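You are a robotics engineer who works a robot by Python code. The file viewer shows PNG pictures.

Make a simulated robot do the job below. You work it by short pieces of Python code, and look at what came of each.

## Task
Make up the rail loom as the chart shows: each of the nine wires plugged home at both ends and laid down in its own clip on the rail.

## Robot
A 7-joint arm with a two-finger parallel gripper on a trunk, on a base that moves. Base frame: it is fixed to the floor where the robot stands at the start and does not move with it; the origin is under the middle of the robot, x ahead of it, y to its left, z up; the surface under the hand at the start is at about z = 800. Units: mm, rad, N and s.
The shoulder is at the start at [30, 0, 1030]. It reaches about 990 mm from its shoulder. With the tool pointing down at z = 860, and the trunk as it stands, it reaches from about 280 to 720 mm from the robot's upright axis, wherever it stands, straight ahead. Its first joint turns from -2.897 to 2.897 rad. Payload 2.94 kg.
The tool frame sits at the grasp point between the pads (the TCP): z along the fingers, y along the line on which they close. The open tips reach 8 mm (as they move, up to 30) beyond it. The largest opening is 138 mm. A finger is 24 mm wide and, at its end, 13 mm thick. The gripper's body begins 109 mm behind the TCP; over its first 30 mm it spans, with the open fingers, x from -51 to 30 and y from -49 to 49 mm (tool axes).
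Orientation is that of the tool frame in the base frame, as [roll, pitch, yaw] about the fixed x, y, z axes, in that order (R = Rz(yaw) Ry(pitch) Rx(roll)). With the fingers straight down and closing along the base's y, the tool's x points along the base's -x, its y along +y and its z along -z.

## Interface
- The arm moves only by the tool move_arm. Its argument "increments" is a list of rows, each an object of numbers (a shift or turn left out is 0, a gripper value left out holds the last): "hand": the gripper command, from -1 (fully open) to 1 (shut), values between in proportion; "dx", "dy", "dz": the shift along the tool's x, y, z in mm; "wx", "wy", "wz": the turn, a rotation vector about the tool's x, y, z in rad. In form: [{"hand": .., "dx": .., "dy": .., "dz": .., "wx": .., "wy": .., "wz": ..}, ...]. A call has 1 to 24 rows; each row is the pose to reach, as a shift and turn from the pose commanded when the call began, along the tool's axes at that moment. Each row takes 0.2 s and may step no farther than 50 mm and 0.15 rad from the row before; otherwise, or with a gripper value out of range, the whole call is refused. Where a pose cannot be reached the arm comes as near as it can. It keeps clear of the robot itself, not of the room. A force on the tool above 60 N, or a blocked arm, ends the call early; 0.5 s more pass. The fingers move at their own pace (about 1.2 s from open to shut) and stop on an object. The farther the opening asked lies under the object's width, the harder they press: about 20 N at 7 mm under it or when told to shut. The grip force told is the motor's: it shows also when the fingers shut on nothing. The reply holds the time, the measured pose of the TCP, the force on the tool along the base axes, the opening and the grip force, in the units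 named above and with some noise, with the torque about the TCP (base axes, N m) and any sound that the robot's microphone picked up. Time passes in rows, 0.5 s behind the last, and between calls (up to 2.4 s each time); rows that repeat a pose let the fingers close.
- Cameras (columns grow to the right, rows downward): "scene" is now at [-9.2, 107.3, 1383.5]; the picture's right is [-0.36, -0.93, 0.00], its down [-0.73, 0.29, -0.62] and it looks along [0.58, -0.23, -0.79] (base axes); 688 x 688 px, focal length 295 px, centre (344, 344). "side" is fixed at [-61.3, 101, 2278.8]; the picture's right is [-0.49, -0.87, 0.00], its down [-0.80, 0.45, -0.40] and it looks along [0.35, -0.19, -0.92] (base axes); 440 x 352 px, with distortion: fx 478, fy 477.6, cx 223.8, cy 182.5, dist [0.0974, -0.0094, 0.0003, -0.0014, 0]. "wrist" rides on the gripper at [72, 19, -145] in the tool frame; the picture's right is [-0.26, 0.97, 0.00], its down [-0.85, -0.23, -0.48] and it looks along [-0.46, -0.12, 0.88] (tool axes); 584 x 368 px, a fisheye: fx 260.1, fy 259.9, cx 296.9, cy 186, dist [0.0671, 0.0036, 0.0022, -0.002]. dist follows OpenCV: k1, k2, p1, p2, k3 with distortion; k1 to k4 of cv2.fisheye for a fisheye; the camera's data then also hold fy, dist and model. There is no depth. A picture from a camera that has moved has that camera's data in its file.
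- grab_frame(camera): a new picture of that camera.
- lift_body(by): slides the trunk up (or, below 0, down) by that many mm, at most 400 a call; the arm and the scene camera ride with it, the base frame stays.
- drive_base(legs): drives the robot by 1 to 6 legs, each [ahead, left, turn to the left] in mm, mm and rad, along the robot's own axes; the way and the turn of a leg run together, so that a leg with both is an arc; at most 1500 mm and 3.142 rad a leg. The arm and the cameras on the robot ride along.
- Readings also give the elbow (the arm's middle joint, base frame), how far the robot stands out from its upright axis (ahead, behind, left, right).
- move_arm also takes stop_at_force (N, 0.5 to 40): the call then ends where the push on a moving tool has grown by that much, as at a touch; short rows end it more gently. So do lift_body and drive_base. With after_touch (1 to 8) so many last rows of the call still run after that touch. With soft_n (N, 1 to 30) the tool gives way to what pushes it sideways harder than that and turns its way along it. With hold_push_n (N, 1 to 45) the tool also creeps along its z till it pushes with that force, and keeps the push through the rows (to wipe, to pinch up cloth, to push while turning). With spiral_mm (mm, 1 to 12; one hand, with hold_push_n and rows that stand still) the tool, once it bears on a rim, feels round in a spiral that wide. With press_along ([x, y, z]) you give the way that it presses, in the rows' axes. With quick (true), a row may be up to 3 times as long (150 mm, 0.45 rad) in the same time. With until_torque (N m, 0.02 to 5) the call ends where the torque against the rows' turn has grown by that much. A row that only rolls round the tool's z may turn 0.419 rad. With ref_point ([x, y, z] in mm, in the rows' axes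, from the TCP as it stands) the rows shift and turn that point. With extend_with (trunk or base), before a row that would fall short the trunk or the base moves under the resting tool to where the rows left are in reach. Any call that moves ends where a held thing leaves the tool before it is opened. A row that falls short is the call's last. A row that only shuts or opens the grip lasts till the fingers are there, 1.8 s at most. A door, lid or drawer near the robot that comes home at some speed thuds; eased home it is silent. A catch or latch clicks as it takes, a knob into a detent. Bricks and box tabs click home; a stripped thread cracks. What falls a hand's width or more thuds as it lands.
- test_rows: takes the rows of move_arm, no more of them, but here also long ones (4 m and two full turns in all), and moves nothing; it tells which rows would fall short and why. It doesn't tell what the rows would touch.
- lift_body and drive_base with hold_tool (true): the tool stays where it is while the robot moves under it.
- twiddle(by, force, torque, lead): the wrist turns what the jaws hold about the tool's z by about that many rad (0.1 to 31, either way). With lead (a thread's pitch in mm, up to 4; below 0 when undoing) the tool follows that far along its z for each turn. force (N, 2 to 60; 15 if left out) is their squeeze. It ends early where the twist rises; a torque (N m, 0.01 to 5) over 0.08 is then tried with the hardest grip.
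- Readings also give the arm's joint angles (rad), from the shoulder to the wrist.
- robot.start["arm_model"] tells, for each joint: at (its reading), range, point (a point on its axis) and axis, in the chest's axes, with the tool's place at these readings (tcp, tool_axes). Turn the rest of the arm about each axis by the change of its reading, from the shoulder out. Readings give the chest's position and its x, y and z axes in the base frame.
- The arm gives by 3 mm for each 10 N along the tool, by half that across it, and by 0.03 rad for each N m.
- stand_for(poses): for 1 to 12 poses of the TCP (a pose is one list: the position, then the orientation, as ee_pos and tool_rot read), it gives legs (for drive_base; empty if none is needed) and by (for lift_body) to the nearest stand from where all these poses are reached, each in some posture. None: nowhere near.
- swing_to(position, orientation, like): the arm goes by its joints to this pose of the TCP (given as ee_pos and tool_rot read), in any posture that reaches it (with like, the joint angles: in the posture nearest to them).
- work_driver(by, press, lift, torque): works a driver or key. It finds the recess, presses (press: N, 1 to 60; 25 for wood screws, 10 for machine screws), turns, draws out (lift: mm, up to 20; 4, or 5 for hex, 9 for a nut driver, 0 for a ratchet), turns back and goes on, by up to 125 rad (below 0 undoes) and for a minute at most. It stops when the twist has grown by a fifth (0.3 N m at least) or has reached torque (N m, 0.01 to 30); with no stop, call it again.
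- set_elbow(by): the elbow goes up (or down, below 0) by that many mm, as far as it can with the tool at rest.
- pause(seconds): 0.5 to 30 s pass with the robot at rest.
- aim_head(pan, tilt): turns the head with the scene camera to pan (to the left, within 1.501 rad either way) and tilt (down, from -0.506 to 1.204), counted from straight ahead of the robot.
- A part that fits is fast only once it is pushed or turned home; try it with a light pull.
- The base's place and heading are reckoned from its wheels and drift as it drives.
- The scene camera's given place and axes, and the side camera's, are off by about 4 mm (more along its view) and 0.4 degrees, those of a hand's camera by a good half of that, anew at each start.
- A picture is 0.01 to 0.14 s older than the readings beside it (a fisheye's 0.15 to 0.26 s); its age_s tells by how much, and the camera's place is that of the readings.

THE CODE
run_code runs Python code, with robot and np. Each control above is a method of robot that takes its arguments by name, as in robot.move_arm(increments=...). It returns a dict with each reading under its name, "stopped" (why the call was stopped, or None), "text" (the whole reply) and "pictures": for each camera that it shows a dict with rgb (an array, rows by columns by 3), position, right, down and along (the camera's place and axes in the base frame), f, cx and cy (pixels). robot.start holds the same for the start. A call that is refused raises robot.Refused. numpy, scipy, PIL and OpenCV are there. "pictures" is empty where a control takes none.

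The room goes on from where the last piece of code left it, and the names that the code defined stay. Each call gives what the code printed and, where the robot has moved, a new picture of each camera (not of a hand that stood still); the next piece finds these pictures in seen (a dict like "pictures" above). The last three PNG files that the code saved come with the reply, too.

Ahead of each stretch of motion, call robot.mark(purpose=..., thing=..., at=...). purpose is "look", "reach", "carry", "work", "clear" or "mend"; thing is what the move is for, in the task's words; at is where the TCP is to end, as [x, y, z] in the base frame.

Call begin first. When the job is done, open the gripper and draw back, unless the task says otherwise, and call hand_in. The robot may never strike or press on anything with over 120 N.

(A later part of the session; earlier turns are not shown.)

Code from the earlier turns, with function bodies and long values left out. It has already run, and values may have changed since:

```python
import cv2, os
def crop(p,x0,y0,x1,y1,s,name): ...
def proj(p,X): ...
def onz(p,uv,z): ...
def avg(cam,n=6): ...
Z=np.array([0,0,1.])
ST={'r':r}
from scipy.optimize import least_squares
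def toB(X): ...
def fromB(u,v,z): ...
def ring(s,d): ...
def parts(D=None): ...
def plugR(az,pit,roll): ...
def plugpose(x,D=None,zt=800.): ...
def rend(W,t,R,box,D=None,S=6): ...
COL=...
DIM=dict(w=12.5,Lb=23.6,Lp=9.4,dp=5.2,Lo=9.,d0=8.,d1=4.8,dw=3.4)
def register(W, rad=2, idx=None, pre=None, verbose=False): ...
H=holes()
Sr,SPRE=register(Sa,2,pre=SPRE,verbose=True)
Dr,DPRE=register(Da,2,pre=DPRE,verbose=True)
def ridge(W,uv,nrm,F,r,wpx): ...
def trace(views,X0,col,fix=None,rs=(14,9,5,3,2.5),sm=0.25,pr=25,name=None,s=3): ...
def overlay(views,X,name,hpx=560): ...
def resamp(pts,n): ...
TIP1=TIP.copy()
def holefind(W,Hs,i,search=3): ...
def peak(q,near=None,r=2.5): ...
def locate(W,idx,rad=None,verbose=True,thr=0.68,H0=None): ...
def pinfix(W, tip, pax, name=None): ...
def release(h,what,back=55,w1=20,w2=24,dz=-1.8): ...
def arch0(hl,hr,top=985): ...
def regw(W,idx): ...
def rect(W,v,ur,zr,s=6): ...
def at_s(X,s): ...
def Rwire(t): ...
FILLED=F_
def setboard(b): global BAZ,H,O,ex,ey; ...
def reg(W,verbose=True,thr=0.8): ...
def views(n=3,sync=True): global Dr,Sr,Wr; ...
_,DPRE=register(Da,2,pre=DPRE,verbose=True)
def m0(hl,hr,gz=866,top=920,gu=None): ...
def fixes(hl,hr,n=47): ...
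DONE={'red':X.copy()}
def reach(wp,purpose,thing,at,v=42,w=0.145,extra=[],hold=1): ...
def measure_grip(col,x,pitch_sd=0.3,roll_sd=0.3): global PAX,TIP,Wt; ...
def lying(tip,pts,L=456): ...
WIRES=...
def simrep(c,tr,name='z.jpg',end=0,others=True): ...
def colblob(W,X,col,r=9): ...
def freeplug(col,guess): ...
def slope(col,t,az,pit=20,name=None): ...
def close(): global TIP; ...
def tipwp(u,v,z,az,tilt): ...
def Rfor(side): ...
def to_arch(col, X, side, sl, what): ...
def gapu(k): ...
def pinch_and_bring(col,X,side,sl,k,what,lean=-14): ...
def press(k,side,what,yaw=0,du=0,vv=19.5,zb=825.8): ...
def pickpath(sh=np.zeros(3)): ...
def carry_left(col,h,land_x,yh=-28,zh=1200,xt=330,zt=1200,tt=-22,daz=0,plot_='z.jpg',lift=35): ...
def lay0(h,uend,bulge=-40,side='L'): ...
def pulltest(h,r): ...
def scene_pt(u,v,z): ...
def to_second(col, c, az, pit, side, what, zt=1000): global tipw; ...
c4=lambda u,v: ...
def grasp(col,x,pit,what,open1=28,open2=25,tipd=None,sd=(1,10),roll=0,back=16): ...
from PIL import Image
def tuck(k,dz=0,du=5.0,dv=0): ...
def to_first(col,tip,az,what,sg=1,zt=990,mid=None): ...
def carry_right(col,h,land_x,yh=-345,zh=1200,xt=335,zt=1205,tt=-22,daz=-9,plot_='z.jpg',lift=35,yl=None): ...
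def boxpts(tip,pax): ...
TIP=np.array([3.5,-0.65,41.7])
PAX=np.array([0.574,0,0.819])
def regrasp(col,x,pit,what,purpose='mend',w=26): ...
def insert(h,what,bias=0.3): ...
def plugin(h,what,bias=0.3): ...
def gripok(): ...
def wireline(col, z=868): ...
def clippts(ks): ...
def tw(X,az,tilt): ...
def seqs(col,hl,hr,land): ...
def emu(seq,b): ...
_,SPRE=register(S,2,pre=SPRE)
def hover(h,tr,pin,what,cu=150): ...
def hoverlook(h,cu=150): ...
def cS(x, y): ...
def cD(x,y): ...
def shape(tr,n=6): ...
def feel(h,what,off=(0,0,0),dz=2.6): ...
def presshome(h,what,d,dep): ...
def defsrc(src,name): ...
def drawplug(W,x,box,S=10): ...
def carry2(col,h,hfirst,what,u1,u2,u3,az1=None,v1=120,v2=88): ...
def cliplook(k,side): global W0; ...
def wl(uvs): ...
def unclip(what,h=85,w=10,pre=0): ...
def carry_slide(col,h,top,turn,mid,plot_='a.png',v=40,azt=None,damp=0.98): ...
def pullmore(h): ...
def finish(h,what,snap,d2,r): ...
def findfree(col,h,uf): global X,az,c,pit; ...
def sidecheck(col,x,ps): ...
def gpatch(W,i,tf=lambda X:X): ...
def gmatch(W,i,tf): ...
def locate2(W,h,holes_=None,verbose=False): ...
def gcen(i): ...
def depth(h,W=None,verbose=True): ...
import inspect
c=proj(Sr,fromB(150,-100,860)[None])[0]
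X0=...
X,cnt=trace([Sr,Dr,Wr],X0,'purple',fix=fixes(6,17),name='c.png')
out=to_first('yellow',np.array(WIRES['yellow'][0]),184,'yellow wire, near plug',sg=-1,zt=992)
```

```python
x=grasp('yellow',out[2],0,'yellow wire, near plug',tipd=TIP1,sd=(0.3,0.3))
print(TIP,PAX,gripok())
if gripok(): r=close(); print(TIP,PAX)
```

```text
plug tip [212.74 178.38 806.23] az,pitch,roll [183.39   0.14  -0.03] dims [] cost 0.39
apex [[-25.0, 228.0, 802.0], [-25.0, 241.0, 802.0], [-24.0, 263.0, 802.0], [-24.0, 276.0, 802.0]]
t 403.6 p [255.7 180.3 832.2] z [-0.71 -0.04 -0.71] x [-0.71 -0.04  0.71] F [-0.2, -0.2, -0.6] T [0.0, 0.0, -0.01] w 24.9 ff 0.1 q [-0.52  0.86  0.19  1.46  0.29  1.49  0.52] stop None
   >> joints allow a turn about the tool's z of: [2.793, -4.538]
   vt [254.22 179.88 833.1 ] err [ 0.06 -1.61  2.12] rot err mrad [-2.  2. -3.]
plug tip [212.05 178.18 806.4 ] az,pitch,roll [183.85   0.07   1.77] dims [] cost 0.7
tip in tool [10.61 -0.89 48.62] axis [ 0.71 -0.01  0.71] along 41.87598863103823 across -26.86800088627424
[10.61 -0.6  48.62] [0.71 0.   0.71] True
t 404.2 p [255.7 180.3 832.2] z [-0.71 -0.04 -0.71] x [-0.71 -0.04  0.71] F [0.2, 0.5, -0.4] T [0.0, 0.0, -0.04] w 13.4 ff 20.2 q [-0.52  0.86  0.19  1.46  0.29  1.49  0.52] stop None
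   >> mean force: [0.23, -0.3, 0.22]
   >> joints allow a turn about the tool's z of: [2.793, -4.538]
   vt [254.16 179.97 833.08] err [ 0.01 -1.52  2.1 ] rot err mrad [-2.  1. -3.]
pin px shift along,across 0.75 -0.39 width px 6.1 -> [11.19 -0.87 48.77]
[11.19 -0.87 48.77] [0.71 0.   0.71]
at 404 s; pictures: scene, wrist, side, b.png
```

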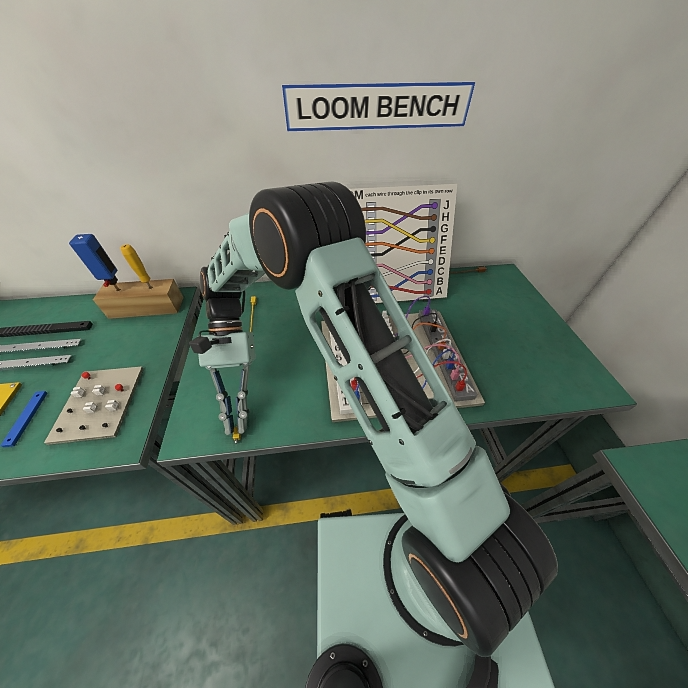

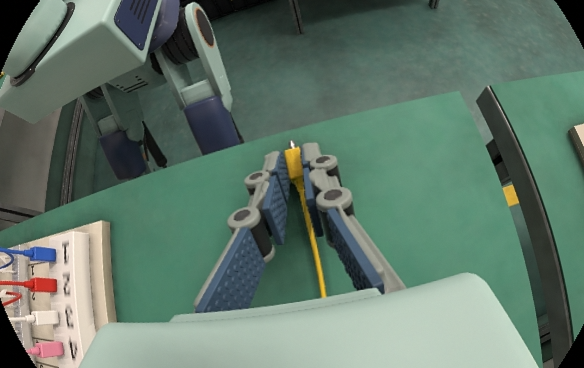

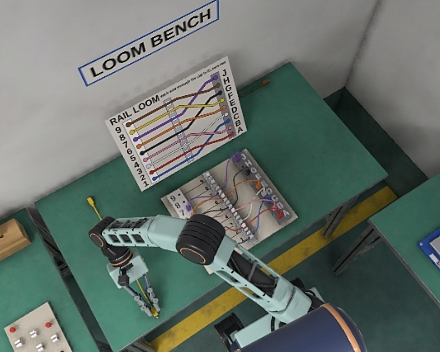

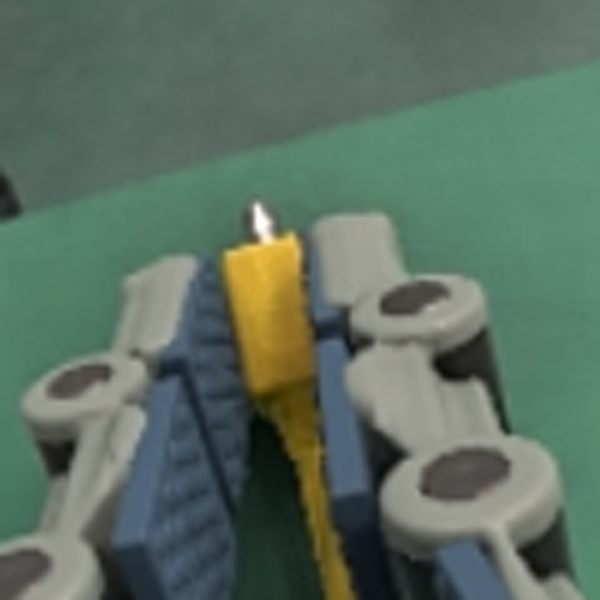

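```python
am=robot.start['arm_model']
for j in (am['joints'] if 'joints' in am else am): print(j if not isinstance(j,str) else (j,am[j]))
print(ST['r'].keys())
```

```text
('at', [1.02852, 0.02653, 0.09652, 1.69454, -0.00297, 1.42052, -0.93148])
('range', [[-2.86234, 2.86234], [-1.46608, 2.05949], [-2.56563, 2.56563], [0.03491, 2.56563], [-2.86234, 2.86234], [-2.00713, 2.00713], [-3.00197, 3.00197]])
('point', [[30.0, 0.0, -140.0], [30.0, 0.0, 0.0], [31.5, -2.5, 108.0], [55.3, -35.7, 359.0], [124.4, -128.7, 376.0], [264.8, -317.5, 340.4], [264.8, -317.6, 270.4]])
('axis', [[0.0, 0.0, -1.0], [0.8565, 0.5161, 0.0], [0.0137, -0.0228, 0.9996], [0.8028, 0.5963, 0.0026], [0.5899, -0.7935, -0.1496], [0.8025, 0.5966, -0.0004], [-0.0002, -0.0004, -1.0]])
('slides', [False, False, False, False, False, False, False])
('tcp', [264.7, -317.7, 68.4])
('tool_axes', [[-1.0, 0.0, 0.0002], [0.0, 1.0, -0.0004], [-0.0002, -0.0004, -1.0]])
dict_keys(['stopped', 'text', 'clock', 'ee_pos', 'tool_rot', 'ft_force', 'mean force', 'wrist_torque', 'width', 'finger_force', 'joint angles', 'elbow', "joints allow a turn about the tool's z of", 'trunk travel left (down, up)', 'robot x, y, heading', 'stands out', 'chest position', 'chest axes', 'head pan, tilt', 'pictures'])
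at 404 s; pictures: none, as the robot has not moved
```

```python
print(ST['r']['chest position'])
SH=np.array(ST['r']['chest position'])+[30,0,0]
def lean(p,R):
    w=p-272*R[:,2]-SH; D=np.linalg.norm(w); a=np.arccos(np.clip((361.7**2+D*D-351.6**2)/(2*361.7*D),-1,1)); return 90-np.degrees(np.arctan2(w[2],np.hypot(w[0],w[1]))+a)
src=inspect.getsource(carry_slide).replace("azt=None,damp=0.98)","azt=None,damp=0.98,tt=-22,t2=-29)").replace("azt or az0+22,-22)","azt or az0+22,tt)").replace("Rcam(258,-29)","Rcam(258,t2)")
defsrc(src,'carry_slide')
for top,turn,tt in [((372,118,1162),(488,-45,1161),-22),((390,165,1162),(505,-40,1161),-22),((400,170,1162),(505,-40,1161),-15)]:
    tr,good,pin=carry_slide('yellow',14,top,turn,(482,-178,1090),azt=203,plot_='a.png',v=38,tt=tt)
    print([round(lean(p,R)) for p,R,w in tr])
```

```text
[-41.5, -157.0, 1025.8]
every row is in reach 30
 tip track [(663, 209, 6), (654, 208, 7), (644, 206, 7), (632, 206, 5), (610, 203, 1), (570, 194, 1), (540, 185, 1), (540, 185, 1), (540, 184, 1), (527, 134, 1), (521, 101, 1), (521, 101, 1), (519, 86, 1), (516, 67, 2), (515, 65, 2), (516, 66, 2)]
 free plug [513.  48. 809.] dir 79.0 u at L strip, rail, R strip 214.0 192.0 157.0
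[49, 41, 33, 26, 20, 15, 10, 8, 6, 5, 4, 4, 5, 6, 9, 12, 15, 18, 20, 22, 24, 27, 30, 33, 36, 40, 44, 47, 50, 51]
every row is in reach 30
 tip track [(663, 209, 6), (654, 208, 7), (646, 206, 7), (637, 206, 5), (622, 204, 1), (589, 202, 1), (568, 201, 1), (568, 201, 1), (568, 201, 1), (545, 138, 1), (538, 103, 1), (538, 102, 1), (534, 84, 1), (529, 65, 2), (529, 63, 2), (529, 64, 2)]
 free plug [525.  46. 809.] dir 77.0 u at L strip, rail, R strip 221.0 190.0 156.0
[49, 40, 33, 27, 21, 17, 13, 12, 11, 11, 11, 11, 11, 12, 14, 16, 18, 22, 23, 24, 25, 27, 29, 32, 35, 39, 43, 47, 50, 51]
every row is in reach 31
 tip track [(663, 209, 6), (654, 208, 7), (646, 206, 7), (641, 206, 5), (629, 205, 2), (607, 203, 1), (593, 203, 1), (593, 203, 1), (593, 203, 1), (567, 157, 1), (547, 105, 1), (545, 100, 1), (543, 90, 1), (538, 71, 1), (535, 62, 2), (535, 62, 2), (535, 62, 2)]
 free plug [531.  44. 809.] dir 76.0 u at L strip, rail, R strip 225.0 190.0 156.0
[49, 41, 34, 28, 22, 18, 14, 14, 15, 16, 17, 18, 17, 17, 17, 17, 18, 20, 23, 23, 24, 25, 27, 30, 33, 36, 40, 44, 47, 50, 51]
at 404 s; pictures: scene, wrist, side, a.png
```

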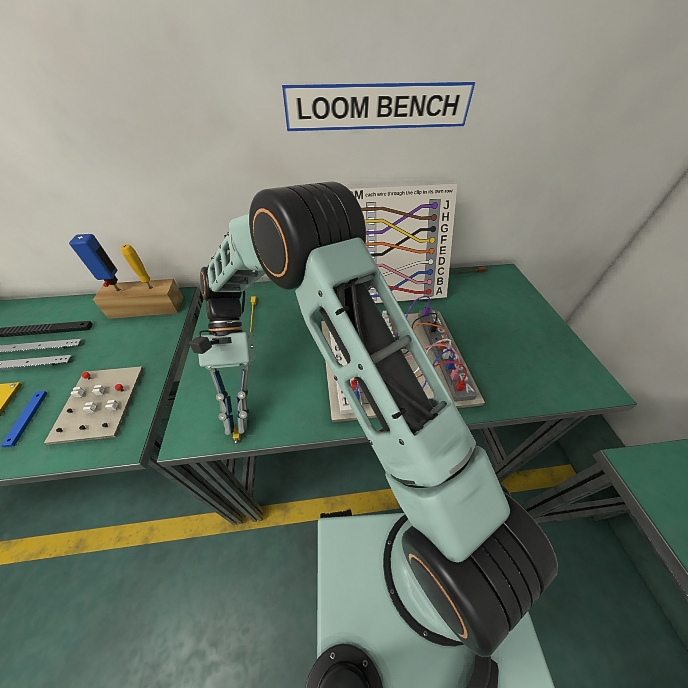

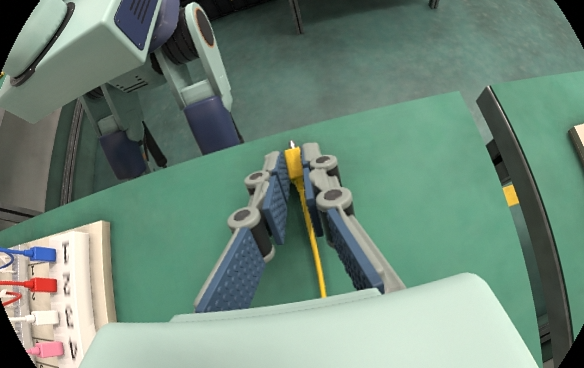

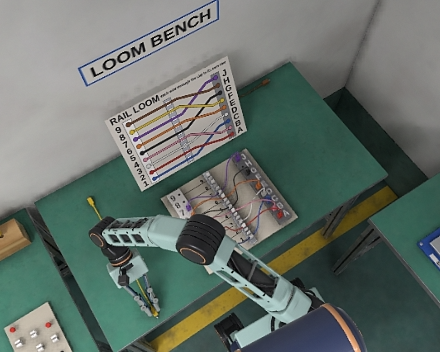

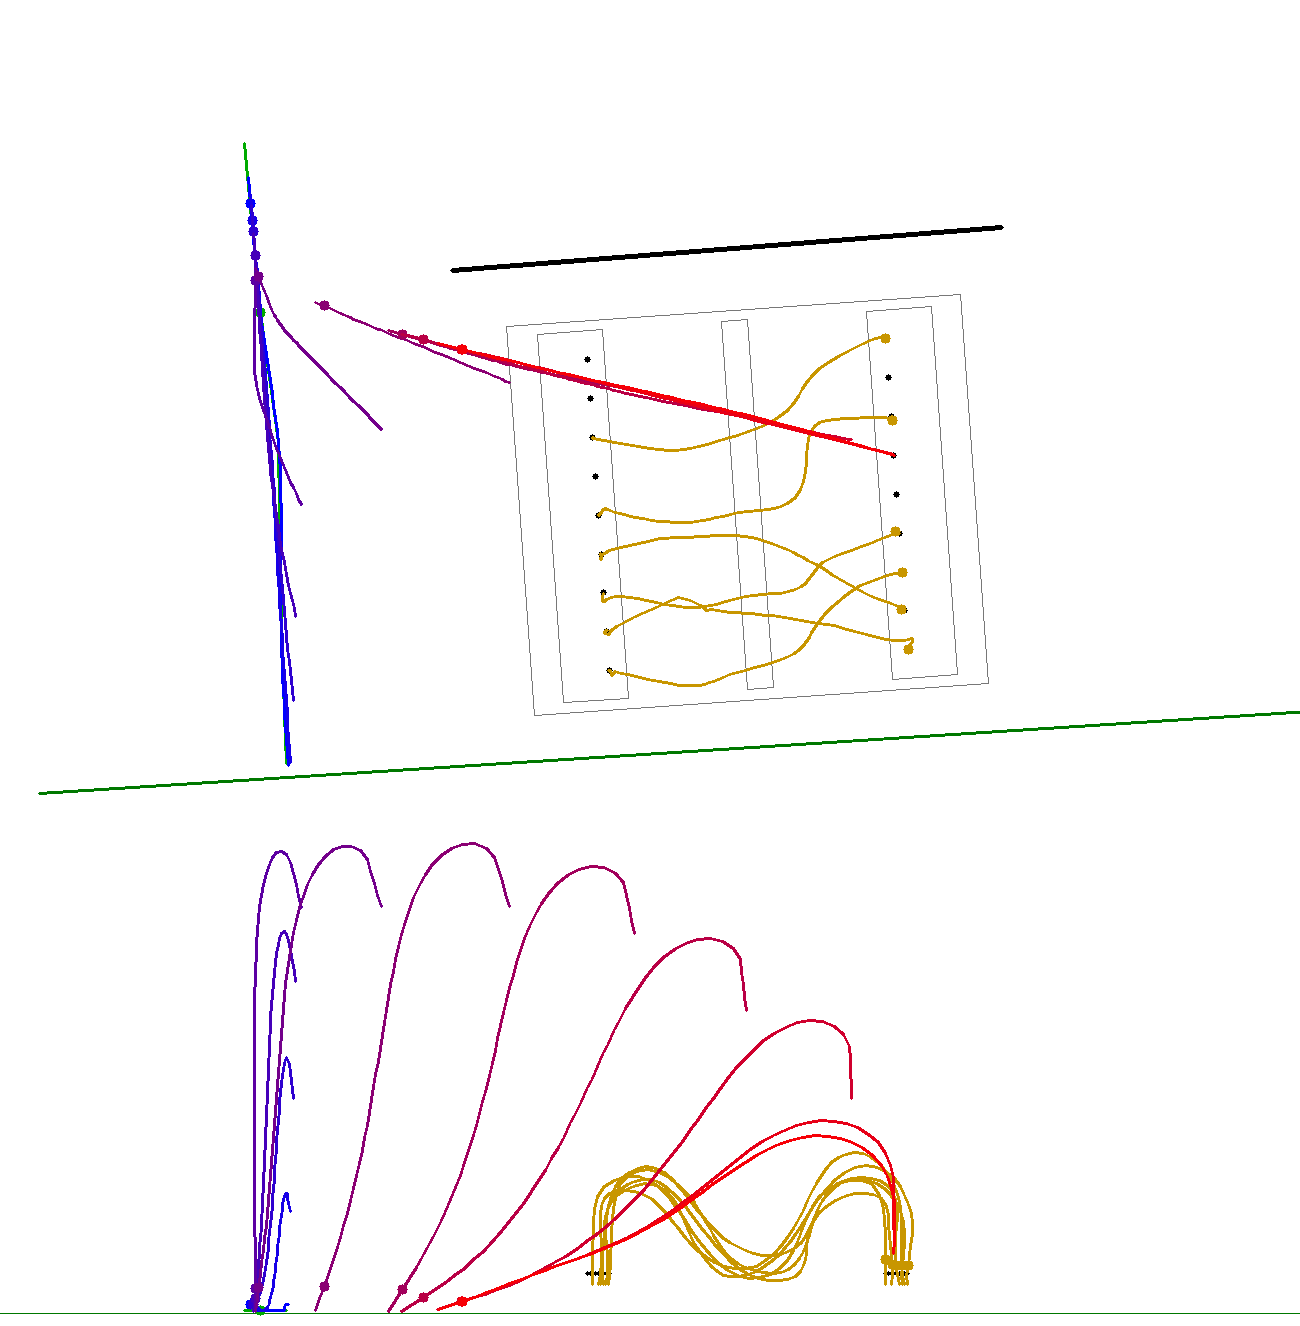

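```python
r=hover(14,tr,pin,'yellow wire, first plug to socket F',cu=180); print(r['elbow']); WIRES.pop('yellow')
```

```text
t 411.4 p [ 447.2 -314.   892.3] z [-0.05  0.7  -0.71] x [ 0.05 -0.71 -0.7 ] F [-0.7, 0.1, -0.5] T [0.03, -0.01, -0.03] w 13.4 ff 19.7 q [ 0.61  0.78 -0.04  1.38  0.58  1.55 -2.47] stop None
   >> joints allow a turn about the tool's z of: [5.76, -1.571]
   vt [ 447.79 -313.53  893.31] err [-3.01  0.72  5.21] rot err mrad [-9. -1. -5.]
reg [14, 16] [-0.87 -1.1  -1.27] [ 1.32 -1.18 -0.77] [0.1 0.1]
shift [0.75 2.11 1.33] {'g9': 0.1, 'g10': 0.1, 'g11': 0.0, 'g12': 0.1, 'g13': 0.1, 'g14': 0.0, 'g15': 0.0, 'g16': 0.0, 'g17': 0.0, 'h14': 0.1, 'h16': 0.0}
[  3.58   1.77 -18.64]
[216.3, -319.6, 1256.1]
at 412 s; pictures: scene, wrist, side, a.png, b.png, c.png
```

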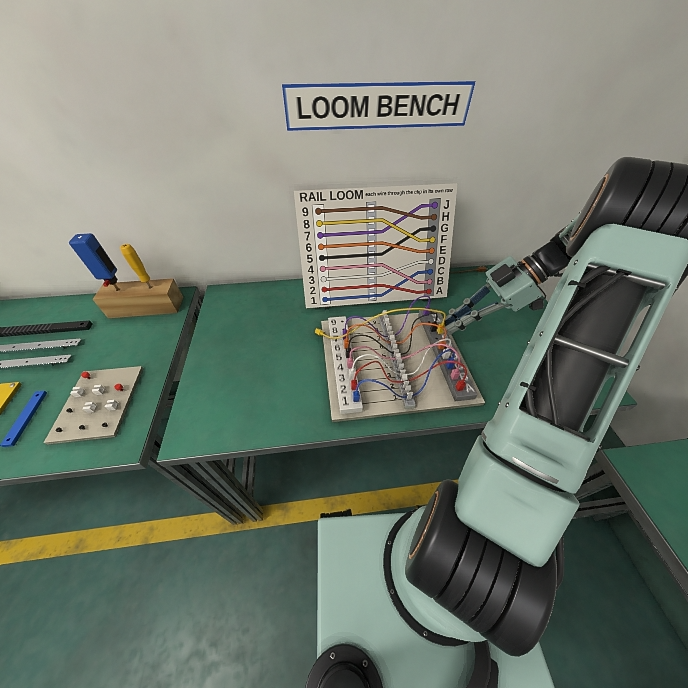

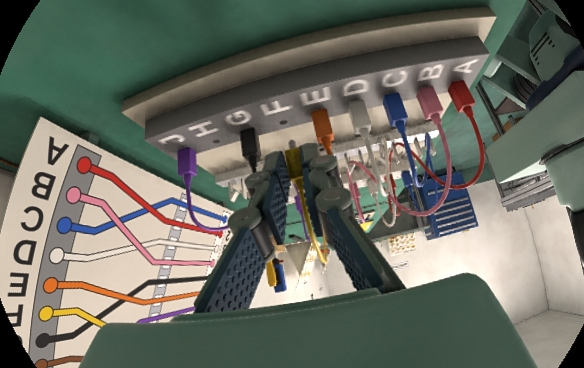

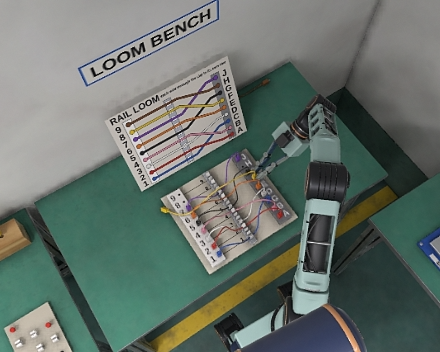

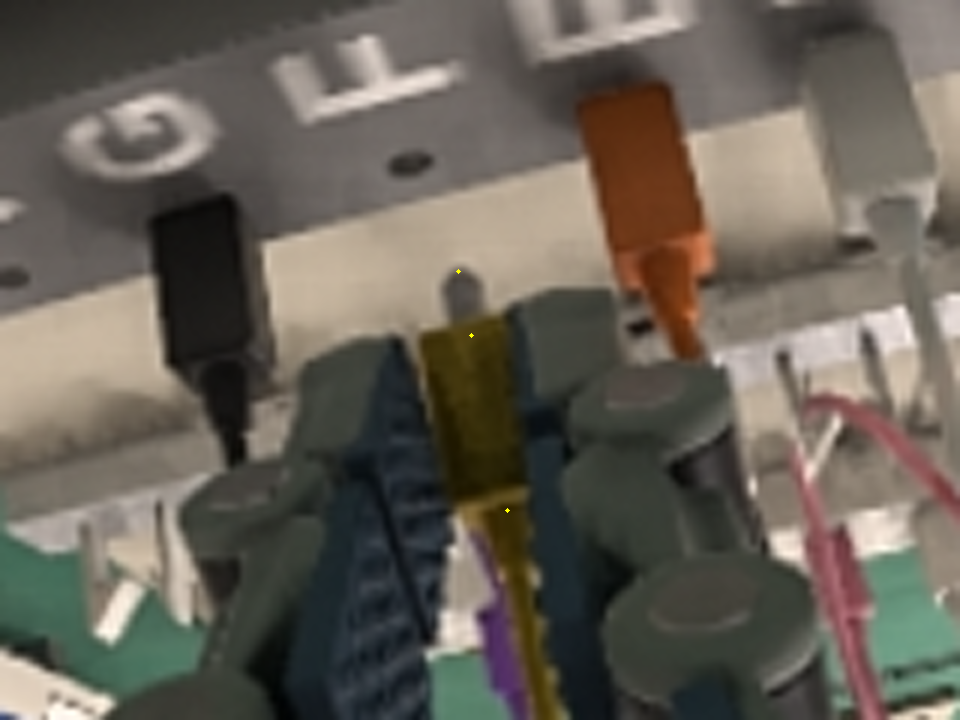

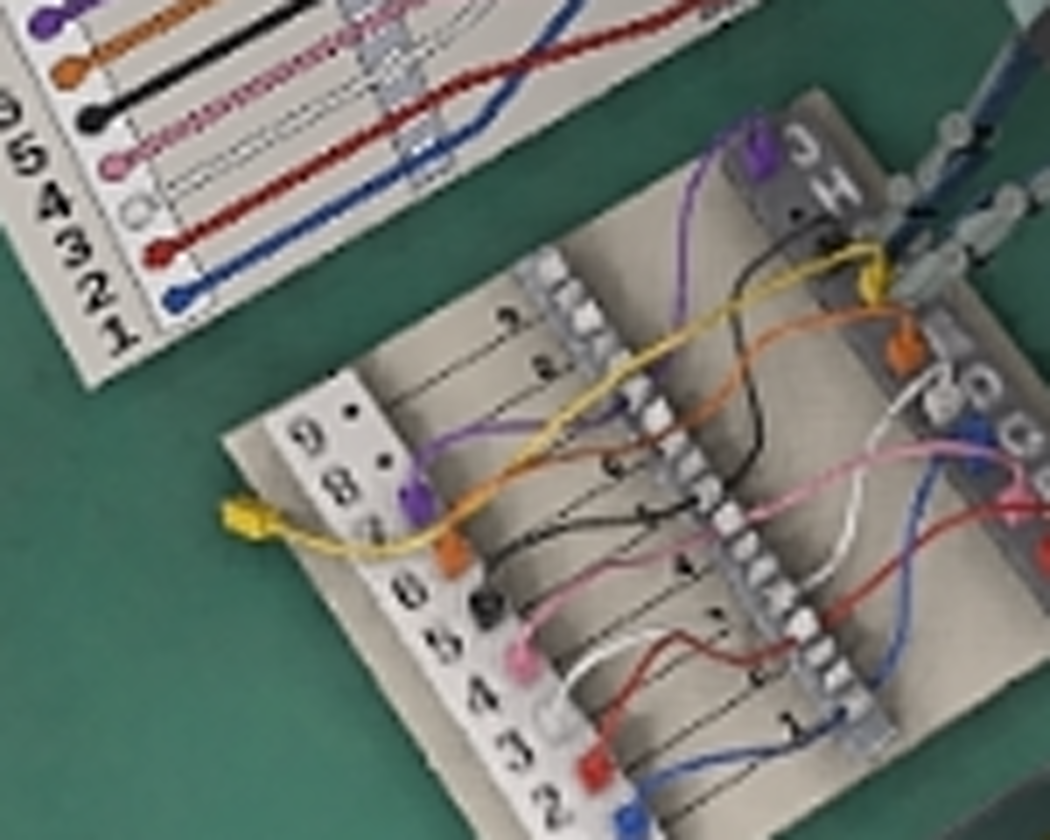

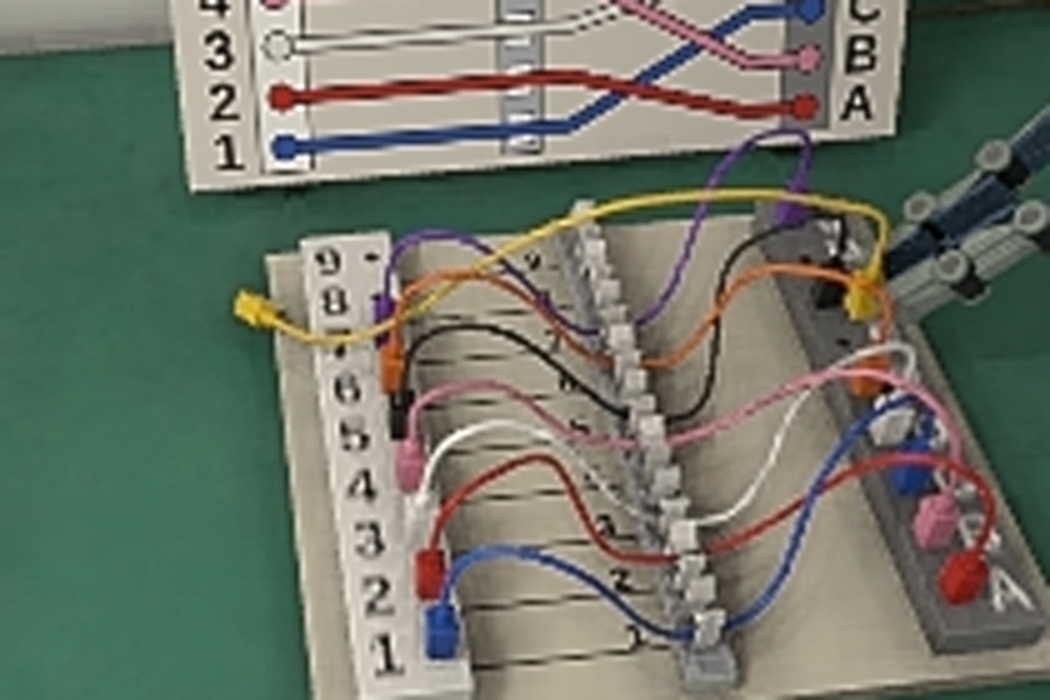

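```python
S8,_=register(avg('scene',12),2,pre=SPRE); D8,_=register(avg('side',12),2,pre=DPRE)
q=proj(S8,fromB(215,45,815)[None])[0].astype(int); crop(S8,q[0]-22,q[1]-20,q[0]+38,q[1]+20,18,'a.png'); print(q)
q=proj(D8,fromB(215,45,815)[None])[0].astype(int); crop(D8,q[0]-18,q[1]-18,q[0]+36,q[1]+18,20,'b.png'); print(q)
```

```text
    if col=='black':
        df=(c[...,1]-c[...,0]).astype(np.float32); bg=np.maximum(cv2.dilate(cv2.GaussianBlur(df,(0,0),0.7),np.ones((5,5),np.uint8)),10); al=np.clip((0.92*bg-df)/(0.92*bg+3),0,1); resid=resid*0
    good=(resid<14+0.06*np.linalg.norm(c,axis=2))
    nong=np.clip((ang-3)/7,0,1)
    keys=['w','Lb','Lp','dp','Lo','d0','d1','dw'] if fitdim else []
[326 333]
[171 209]
at 412 s; pictures: a.png, b.png
```

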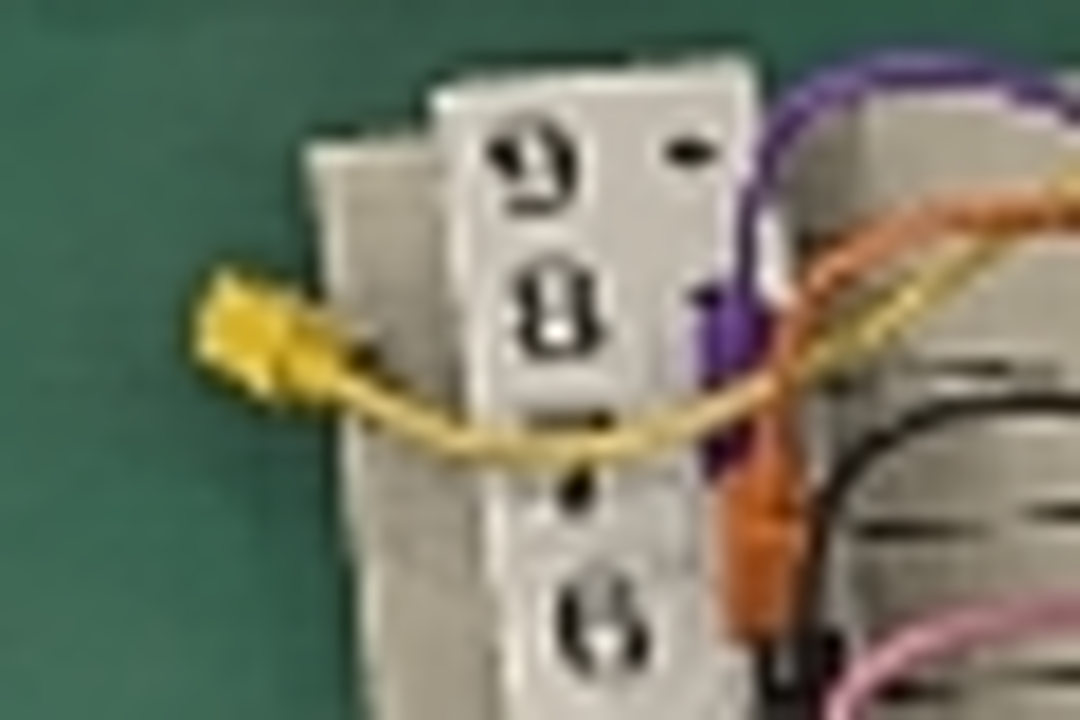

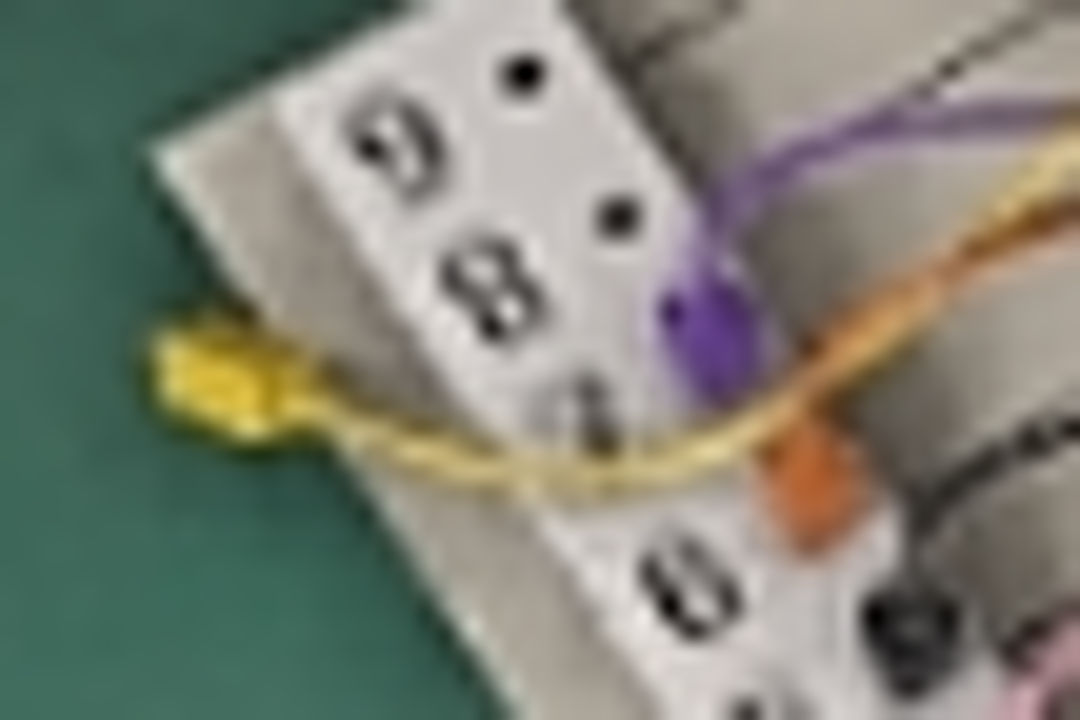

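```python
okk=plugin(14,'yellow wire, first plug in socket F'); print(okk, FILLED)
S8,_=register(avg('scene',12),2,pre=SPRE); D8,_=register(avg('side',12),2,pre=DPRE)
q=proj(S8,fromB(215,45,815)[None])[0].astype(int); crop(S8,q[0]-22,q[1]-20,q[0]+38,q[1]+20,18,'c.png'); print(q)
q=proj(D8,fromB(215,45,815)[None])[0].astype(int); crop(D8,q[0]-18,q[1]-18,q[0]+36,q[1]+18,20,'b.png'); print(q)
```

```text
d [  3.6    1.47 -18.63]
d1 [-0.46  0.28 -4.4 ]
in [-3.0, 0.3, 5.4] [-0.19  0.5   2.69]
t 415.6 p [ 450.8 -315.3  864.2] z [-0.05  0.71 -0.7 ] x [ 0.05 -0.7  -0.71] F [-3.2, 0.8, 20.1] T [0.45, 0.08, 0.07] w 13.4 ff 19.6 q [ 0.62  0.85 -0.02  1.36  0.59  1.52 -2.5 ] stop None
   >> joints allow a turn about the tool's z of: [5.76, -1.571]
   >> heard: snap
   vt [ 451.93 -314.88  863.57] err [ 0.96 -3.07  5.6 ] rot err mrad [18. -2.  3.]
snap True depth [-0.24  0.68  9.53]
pull [-3.5, 0.1, -1.7] depth [-0.23  0.84 10.06]
pull [-2.2, 1.4, -6.5] depth [-0.26  0.97  9.89]
t 418.7 p [ 453.5 -353.9  903.5] z [-0.05  0.7  -0.71] x [ 0.05 -0.71 -0.7 ] F [-0.6, 0.3, -0.5] T [-0.02, -0.01, 0.01] w 22.7 ff 0.1 q [ 0.66  0.85 -0.03  1.22  0.56  1.65 -2.45] stop None
   >> joints allow a turn about the tool's z of: [5.76, -1.571]
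   vt [ 456.24 -353.91  904.01] err [ 2.76 -3.65 -2.91] rot err mrad [0. 4. 1.]
reg [7, 16] [ 0.63 -0.18  0.42] [-0.88 -1.88  1.2 ] [0.1 0.1]
True {0, 1, 2, 3, 4, 5, 6, 9, 10, 11, 12, 13, 14, 15, 17}
[326 333]
[171 209]
at 419 s; pictures: scene, wrist, side, a.png, c.png, b.png
```

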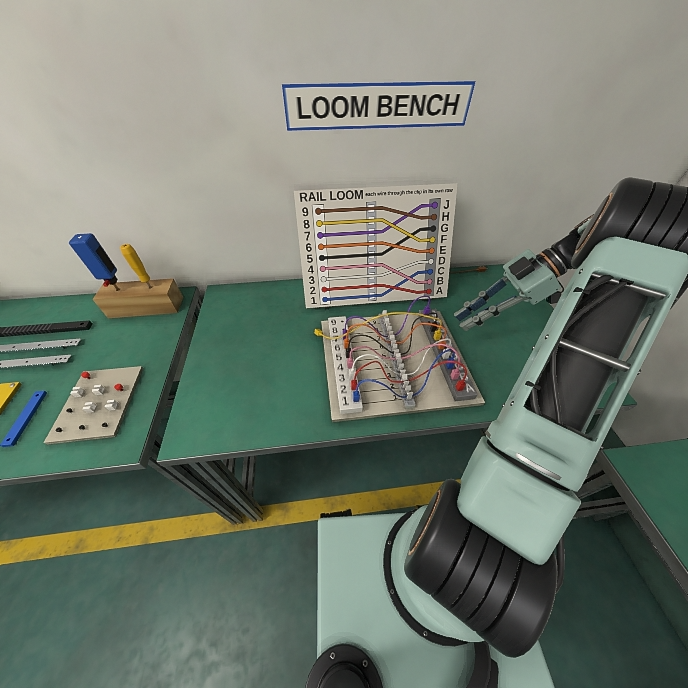

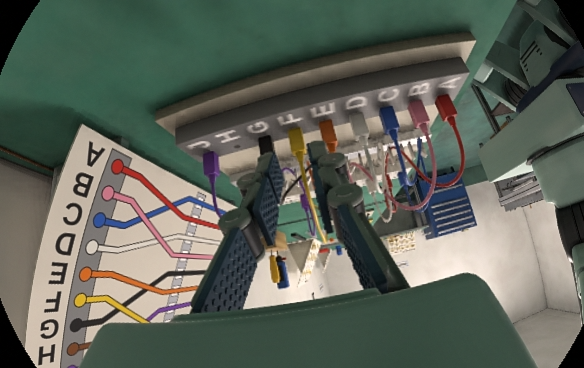

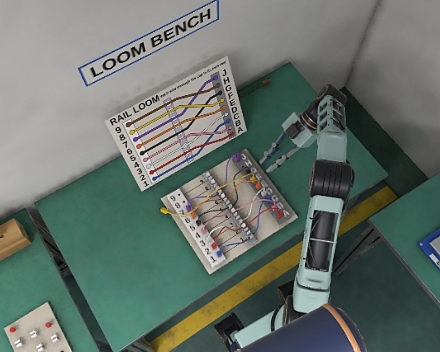

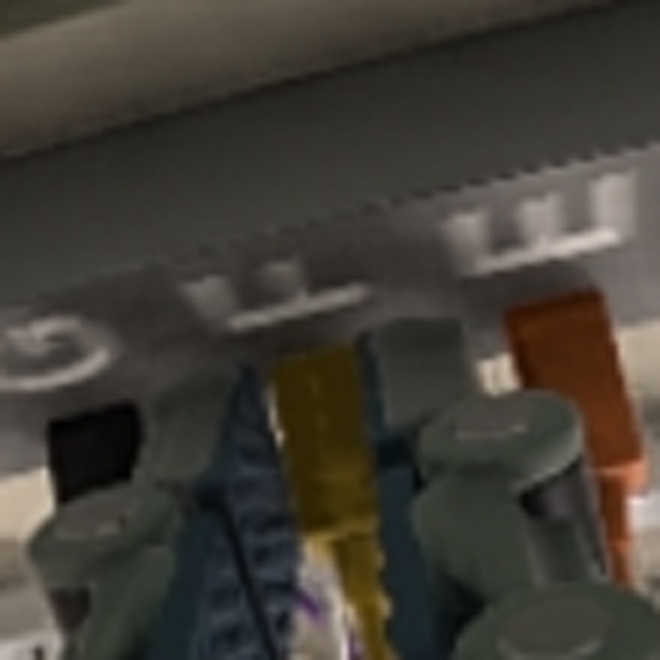

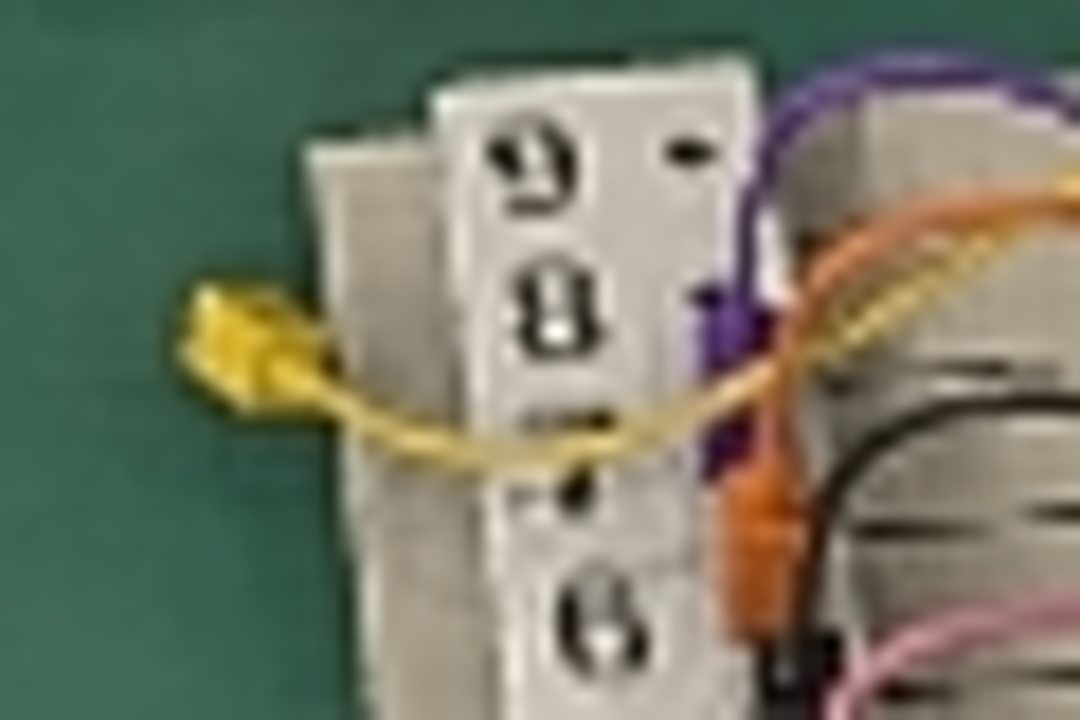

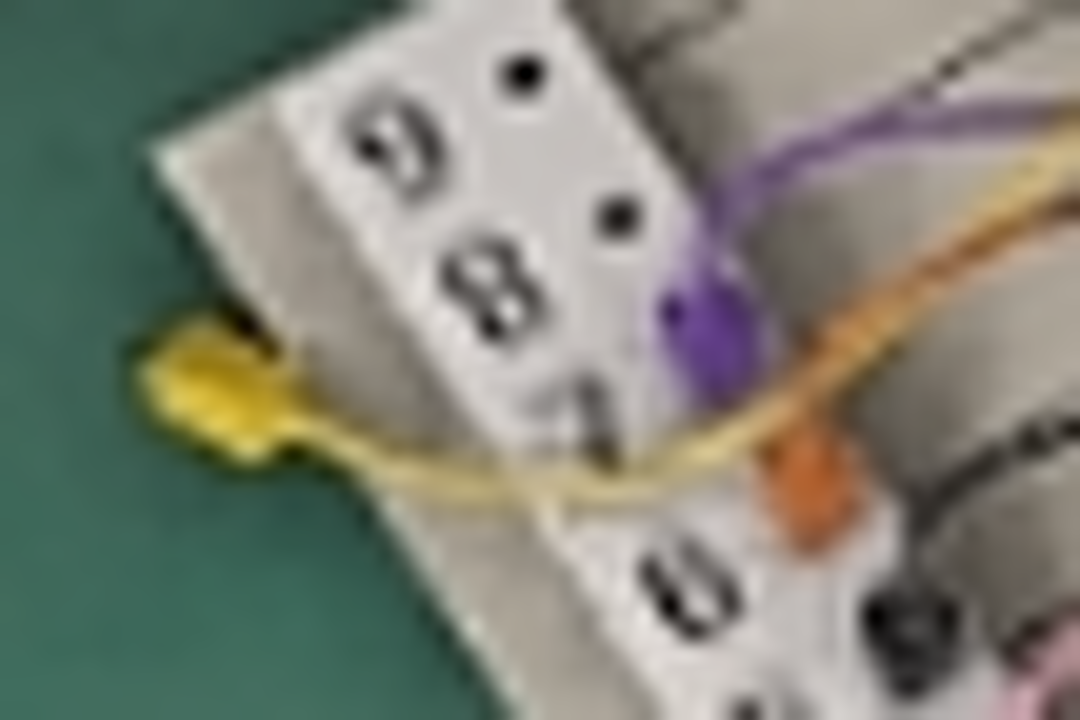

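```python
print(DIM, COL['yellow'])
def yel(W,box):
    c=W['rgb'][box[1]:box[3],box[0]:box[2]].astype(np.float32); return c
cs=colblob(S8,fromB(215,68,815),'yellow'); cd=colblob(D8,fromB(215,68,815),'yellow',6); print(cs,cd)
print(toB(onz(S8,cs,817)),toB(onz(D8,cd,817)))
X0=resamp([H[14]-9*Z,H[14]+12*Z,H[14]+33*Z,fromB(150,-222,893),fromB(155,-180,905),fromB(160,-115,905),fromB(160,-50,880),fromB(163,0,862),fromB(172,35,850),fromB(195,58,832),fromB(212,68,817),fromB(224,76,802)],61)
X,cnt=trace([S8,D8],X0,'yellow',fix={0:H[14]-9*Z},rs=(12,8,5,3,2.5),name='c.png'); print(toB(X)[::3].round().tolist(), at_s(X,0)[2])
```

```text
{'w': 12.5, 'Lb': 23.6, 'Lp': 9.4, 'dp': 5.2, 'Lo': 9.0, 'd0': 8.0, 'd1': 4.8, 'dw': 3.4} (210, 175, 35)
[318.25 332.06] [164.27 209.82]
[[220.01  65.05 817.  ]] [[224.43  65.09 817.  ]]
[[150.0, -230.0, 822.0], [146.0, -224.0, 842.0], [142.0, -222.0, 864.0], [139.0, -220.0, 885.0], [141.0, -208.0, 902.0], [147.0, -190.0, 909.0], [152.0, -170.0, 916.0], [154.0, -149.0, 923.0], [153.0, -125.0, 928.0], [151.0, -100.0, 929.0], [148.0, -76.0, 925.0], [147.0, -54.0, 915.0], [149.0, -35.0, 902.0], [153.0, -17.0, 888.0], [157.0, -2.0, 873.0], [161.0, 14.0, 859.0], [169.0, 29.0, 848.0], [183.0, 42.0, 836.0], [199.0, 52.0, 826.0], [217.0, 60.0, 816.0], [234.0, 67.0, 807.0]] 446.15925541401003
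at 419 s; pictures: c.png
```

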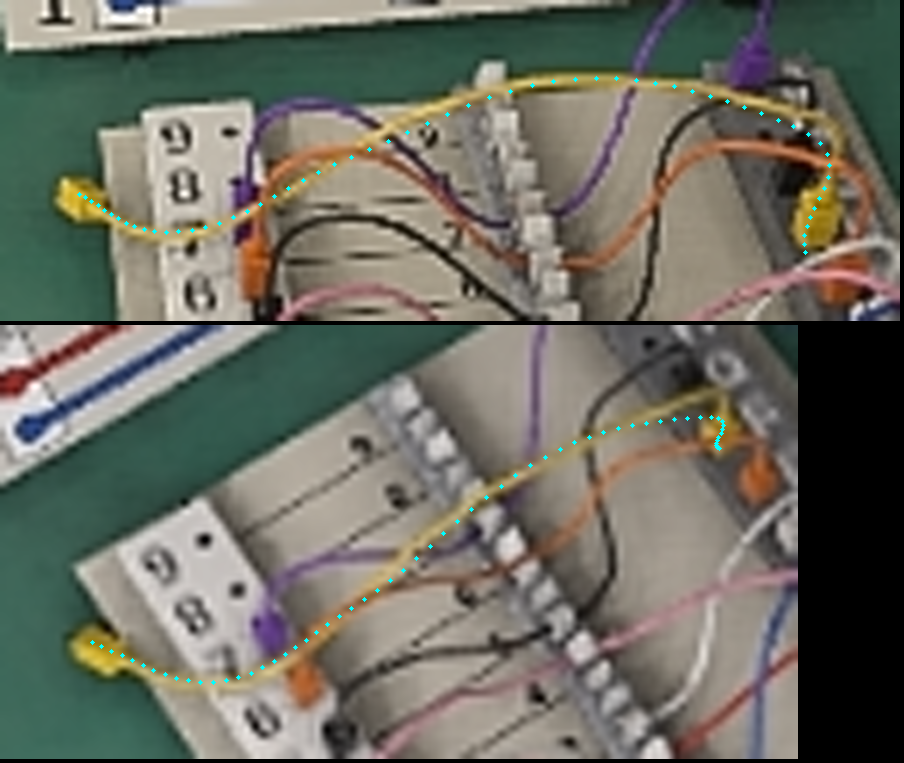

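```python
def yalpha(W,box):
    c=W['rgb'][box[1]:box[3],box[0]:box[2]].astype(np.float32); y=(c[...,0]-c[...,2])/(c[...,0]+25); return np.clip((y-0.12)/0.5,0,1)
def fit2(Ws,x0,free_z=False,name=None):
    boxes=[]; als=[]
    t,R=plugpose(x0[:5])
    for W in Ws:
        q=proj(W,(t+R@[-24,0,0])[None])[0].astype(int); boxes.append((q[0]-11,q[1]-10,q[0]+11,q[1]+10)); als.append(yalpha(W,boxes[-1]))
    def P(x): t,R=plugpose(x[:5]); return t+Z*x[5],R
    def f(x):
        t,R=P(x); o=[]
        for W,b,al in zip(Ws,boxes,als):
            a,pn=rend(W,t,R,b); ax=proj(W,[t+R@[-52,0,0],t])-b[:2]; o.append(((a-al)*M[id(W)]).ravel()/0.15)
        return np.r_[np.concatenate(o),x[5]/(10 if free_z else 0.1)]
    x=np.array(x0,float)
    for it in range(3):
        t,R=P(x); M={}
        for W,b in zip(Ws,boxes):
            ax=proj(W,[t+R@[-50,0,0],t])-b[:2]; d=(ax[1]-ax[0])/np.linalg.norm(ax[1]-ax[0]); yy,xx=np.mgrid[:b[3]-b[1],:b[2]-b[0]]; M[id(W)]=((xx-ax[0,0])*d[0]+(yy-ax[0,1])*d[1])>0
        h=np.array([.5,.5,2,2,5,.5]); jac=lambda x:np.array([(f(x+e)-f(x-e))/(2*e.sum()) for e in np.diag(h)]).T
        s=least_squares(f,x,jac=jac,x_scale=h,loss='soft_l1',max_nfev=20); x=s.x
    t,R=P(x); print(x.round(1),'cost',round(s.cost,1),'tip B',toB(t)[0].round(1),'centre B',toB(t+R@[-21,0,0])[0].round(1))
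    if name:
        ims=[]
        for W,b in zip(Ws,boxes):
            S=26; im=cv2.resize(W['rgb'][b[1]:b[3],b[0]:b[2]],None,fx=S,fy=S,interpolation=cv2.INTER_CUBIC)
            for Pp in parts(None):
                uv=((proj(W,Pp@R.T+t)-b[:2]+.5)*S-.5); cv2.polylines(im,[cv2.convexHull(uv.round().astype(np.int32))],True,(0,255,255),1)
            ims.append(im)
        Image.fromarray(np.hstack(ims)).save(name)
    return x,s.cost
res=[]
for az_,pt in ((35,25),(50,45),(45,35)):
  for ro in (0,30,-30):
    c0=fromB(222,65,815); t0=c0+plugR(az_,pt,0)@[21,0,0]; res.append(fit2([S8,D8],[t0[0],t0[1],az_,pt,ro,0]))
xb=min(res,key=lambda a:a[1])[0]; fit2([S8,D8],xb,name='a.png'); fit2([S8,D8],xb,free_z=True,name='b.png')
```

```text
[522.3  24.2  34.8  13.6  24.2   0. ] cost 76.5 tip B [244.3  76.  805.3] centre B [226.7  65.6 810.3]
[522.3  24.2  34.7  13.9  24.5   0. ] cost 76.5 tip B [244.2  76.  805.3] centre B [226.7  65.6 810.3]
[521.3  23.2  32.7  21.2 -25.1   0. ] cost 100.3 tip B [243.2  75.1 803.8] centre B [226.   65.7 811.3]
[522.1  24.3  35.4  14.6  21.6   0. ] cost 76.5 tip B [244.   76.2 805. ] centre B [226.7  65.6 810.3]
[521.2  23.3  33.1  21.6  64.8   0. ] cost 100.2 tip B [243.1  75.2 803.7] centre B [226.   65.7 811.4]
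[521.2  23.3  33.   21.3 -25.8   0. ] cost 100.2 tip B [243.1  75.2 803.8] centre B [226.   65.7 811.4]
[522.2  24.1  34.8  14.3  23.6   0. ] cost 76.6 tip B [244.1  76.  805.1] centre B [226.6  65.6 810.3]
[522.2  24.1  34.8  14.5  23.3   0. ] cost 76.7 tip B [244.1  76.  805.1] centre B [226.6  65.6 810.4]
[521.3  23.3  33.   20.7 -25.2   0. ] cost 100.2 tip B [243.2  75.2 803.9] centre B [226.   65.7 811.3]
[522.3  24.2  34.7  13.9  24.5   0. ] cost 76.7 tip B [244.2  76.  805.3] centre B [226.7  65.6 810.3]
[522.3  24.2  34.7  13.9  24.5   0. ] cost 76.6 tip B [244.2  76.  805.3] centre B [226.7  65.6 810.3]
at 419 s; pictures: a.png, b.png
```

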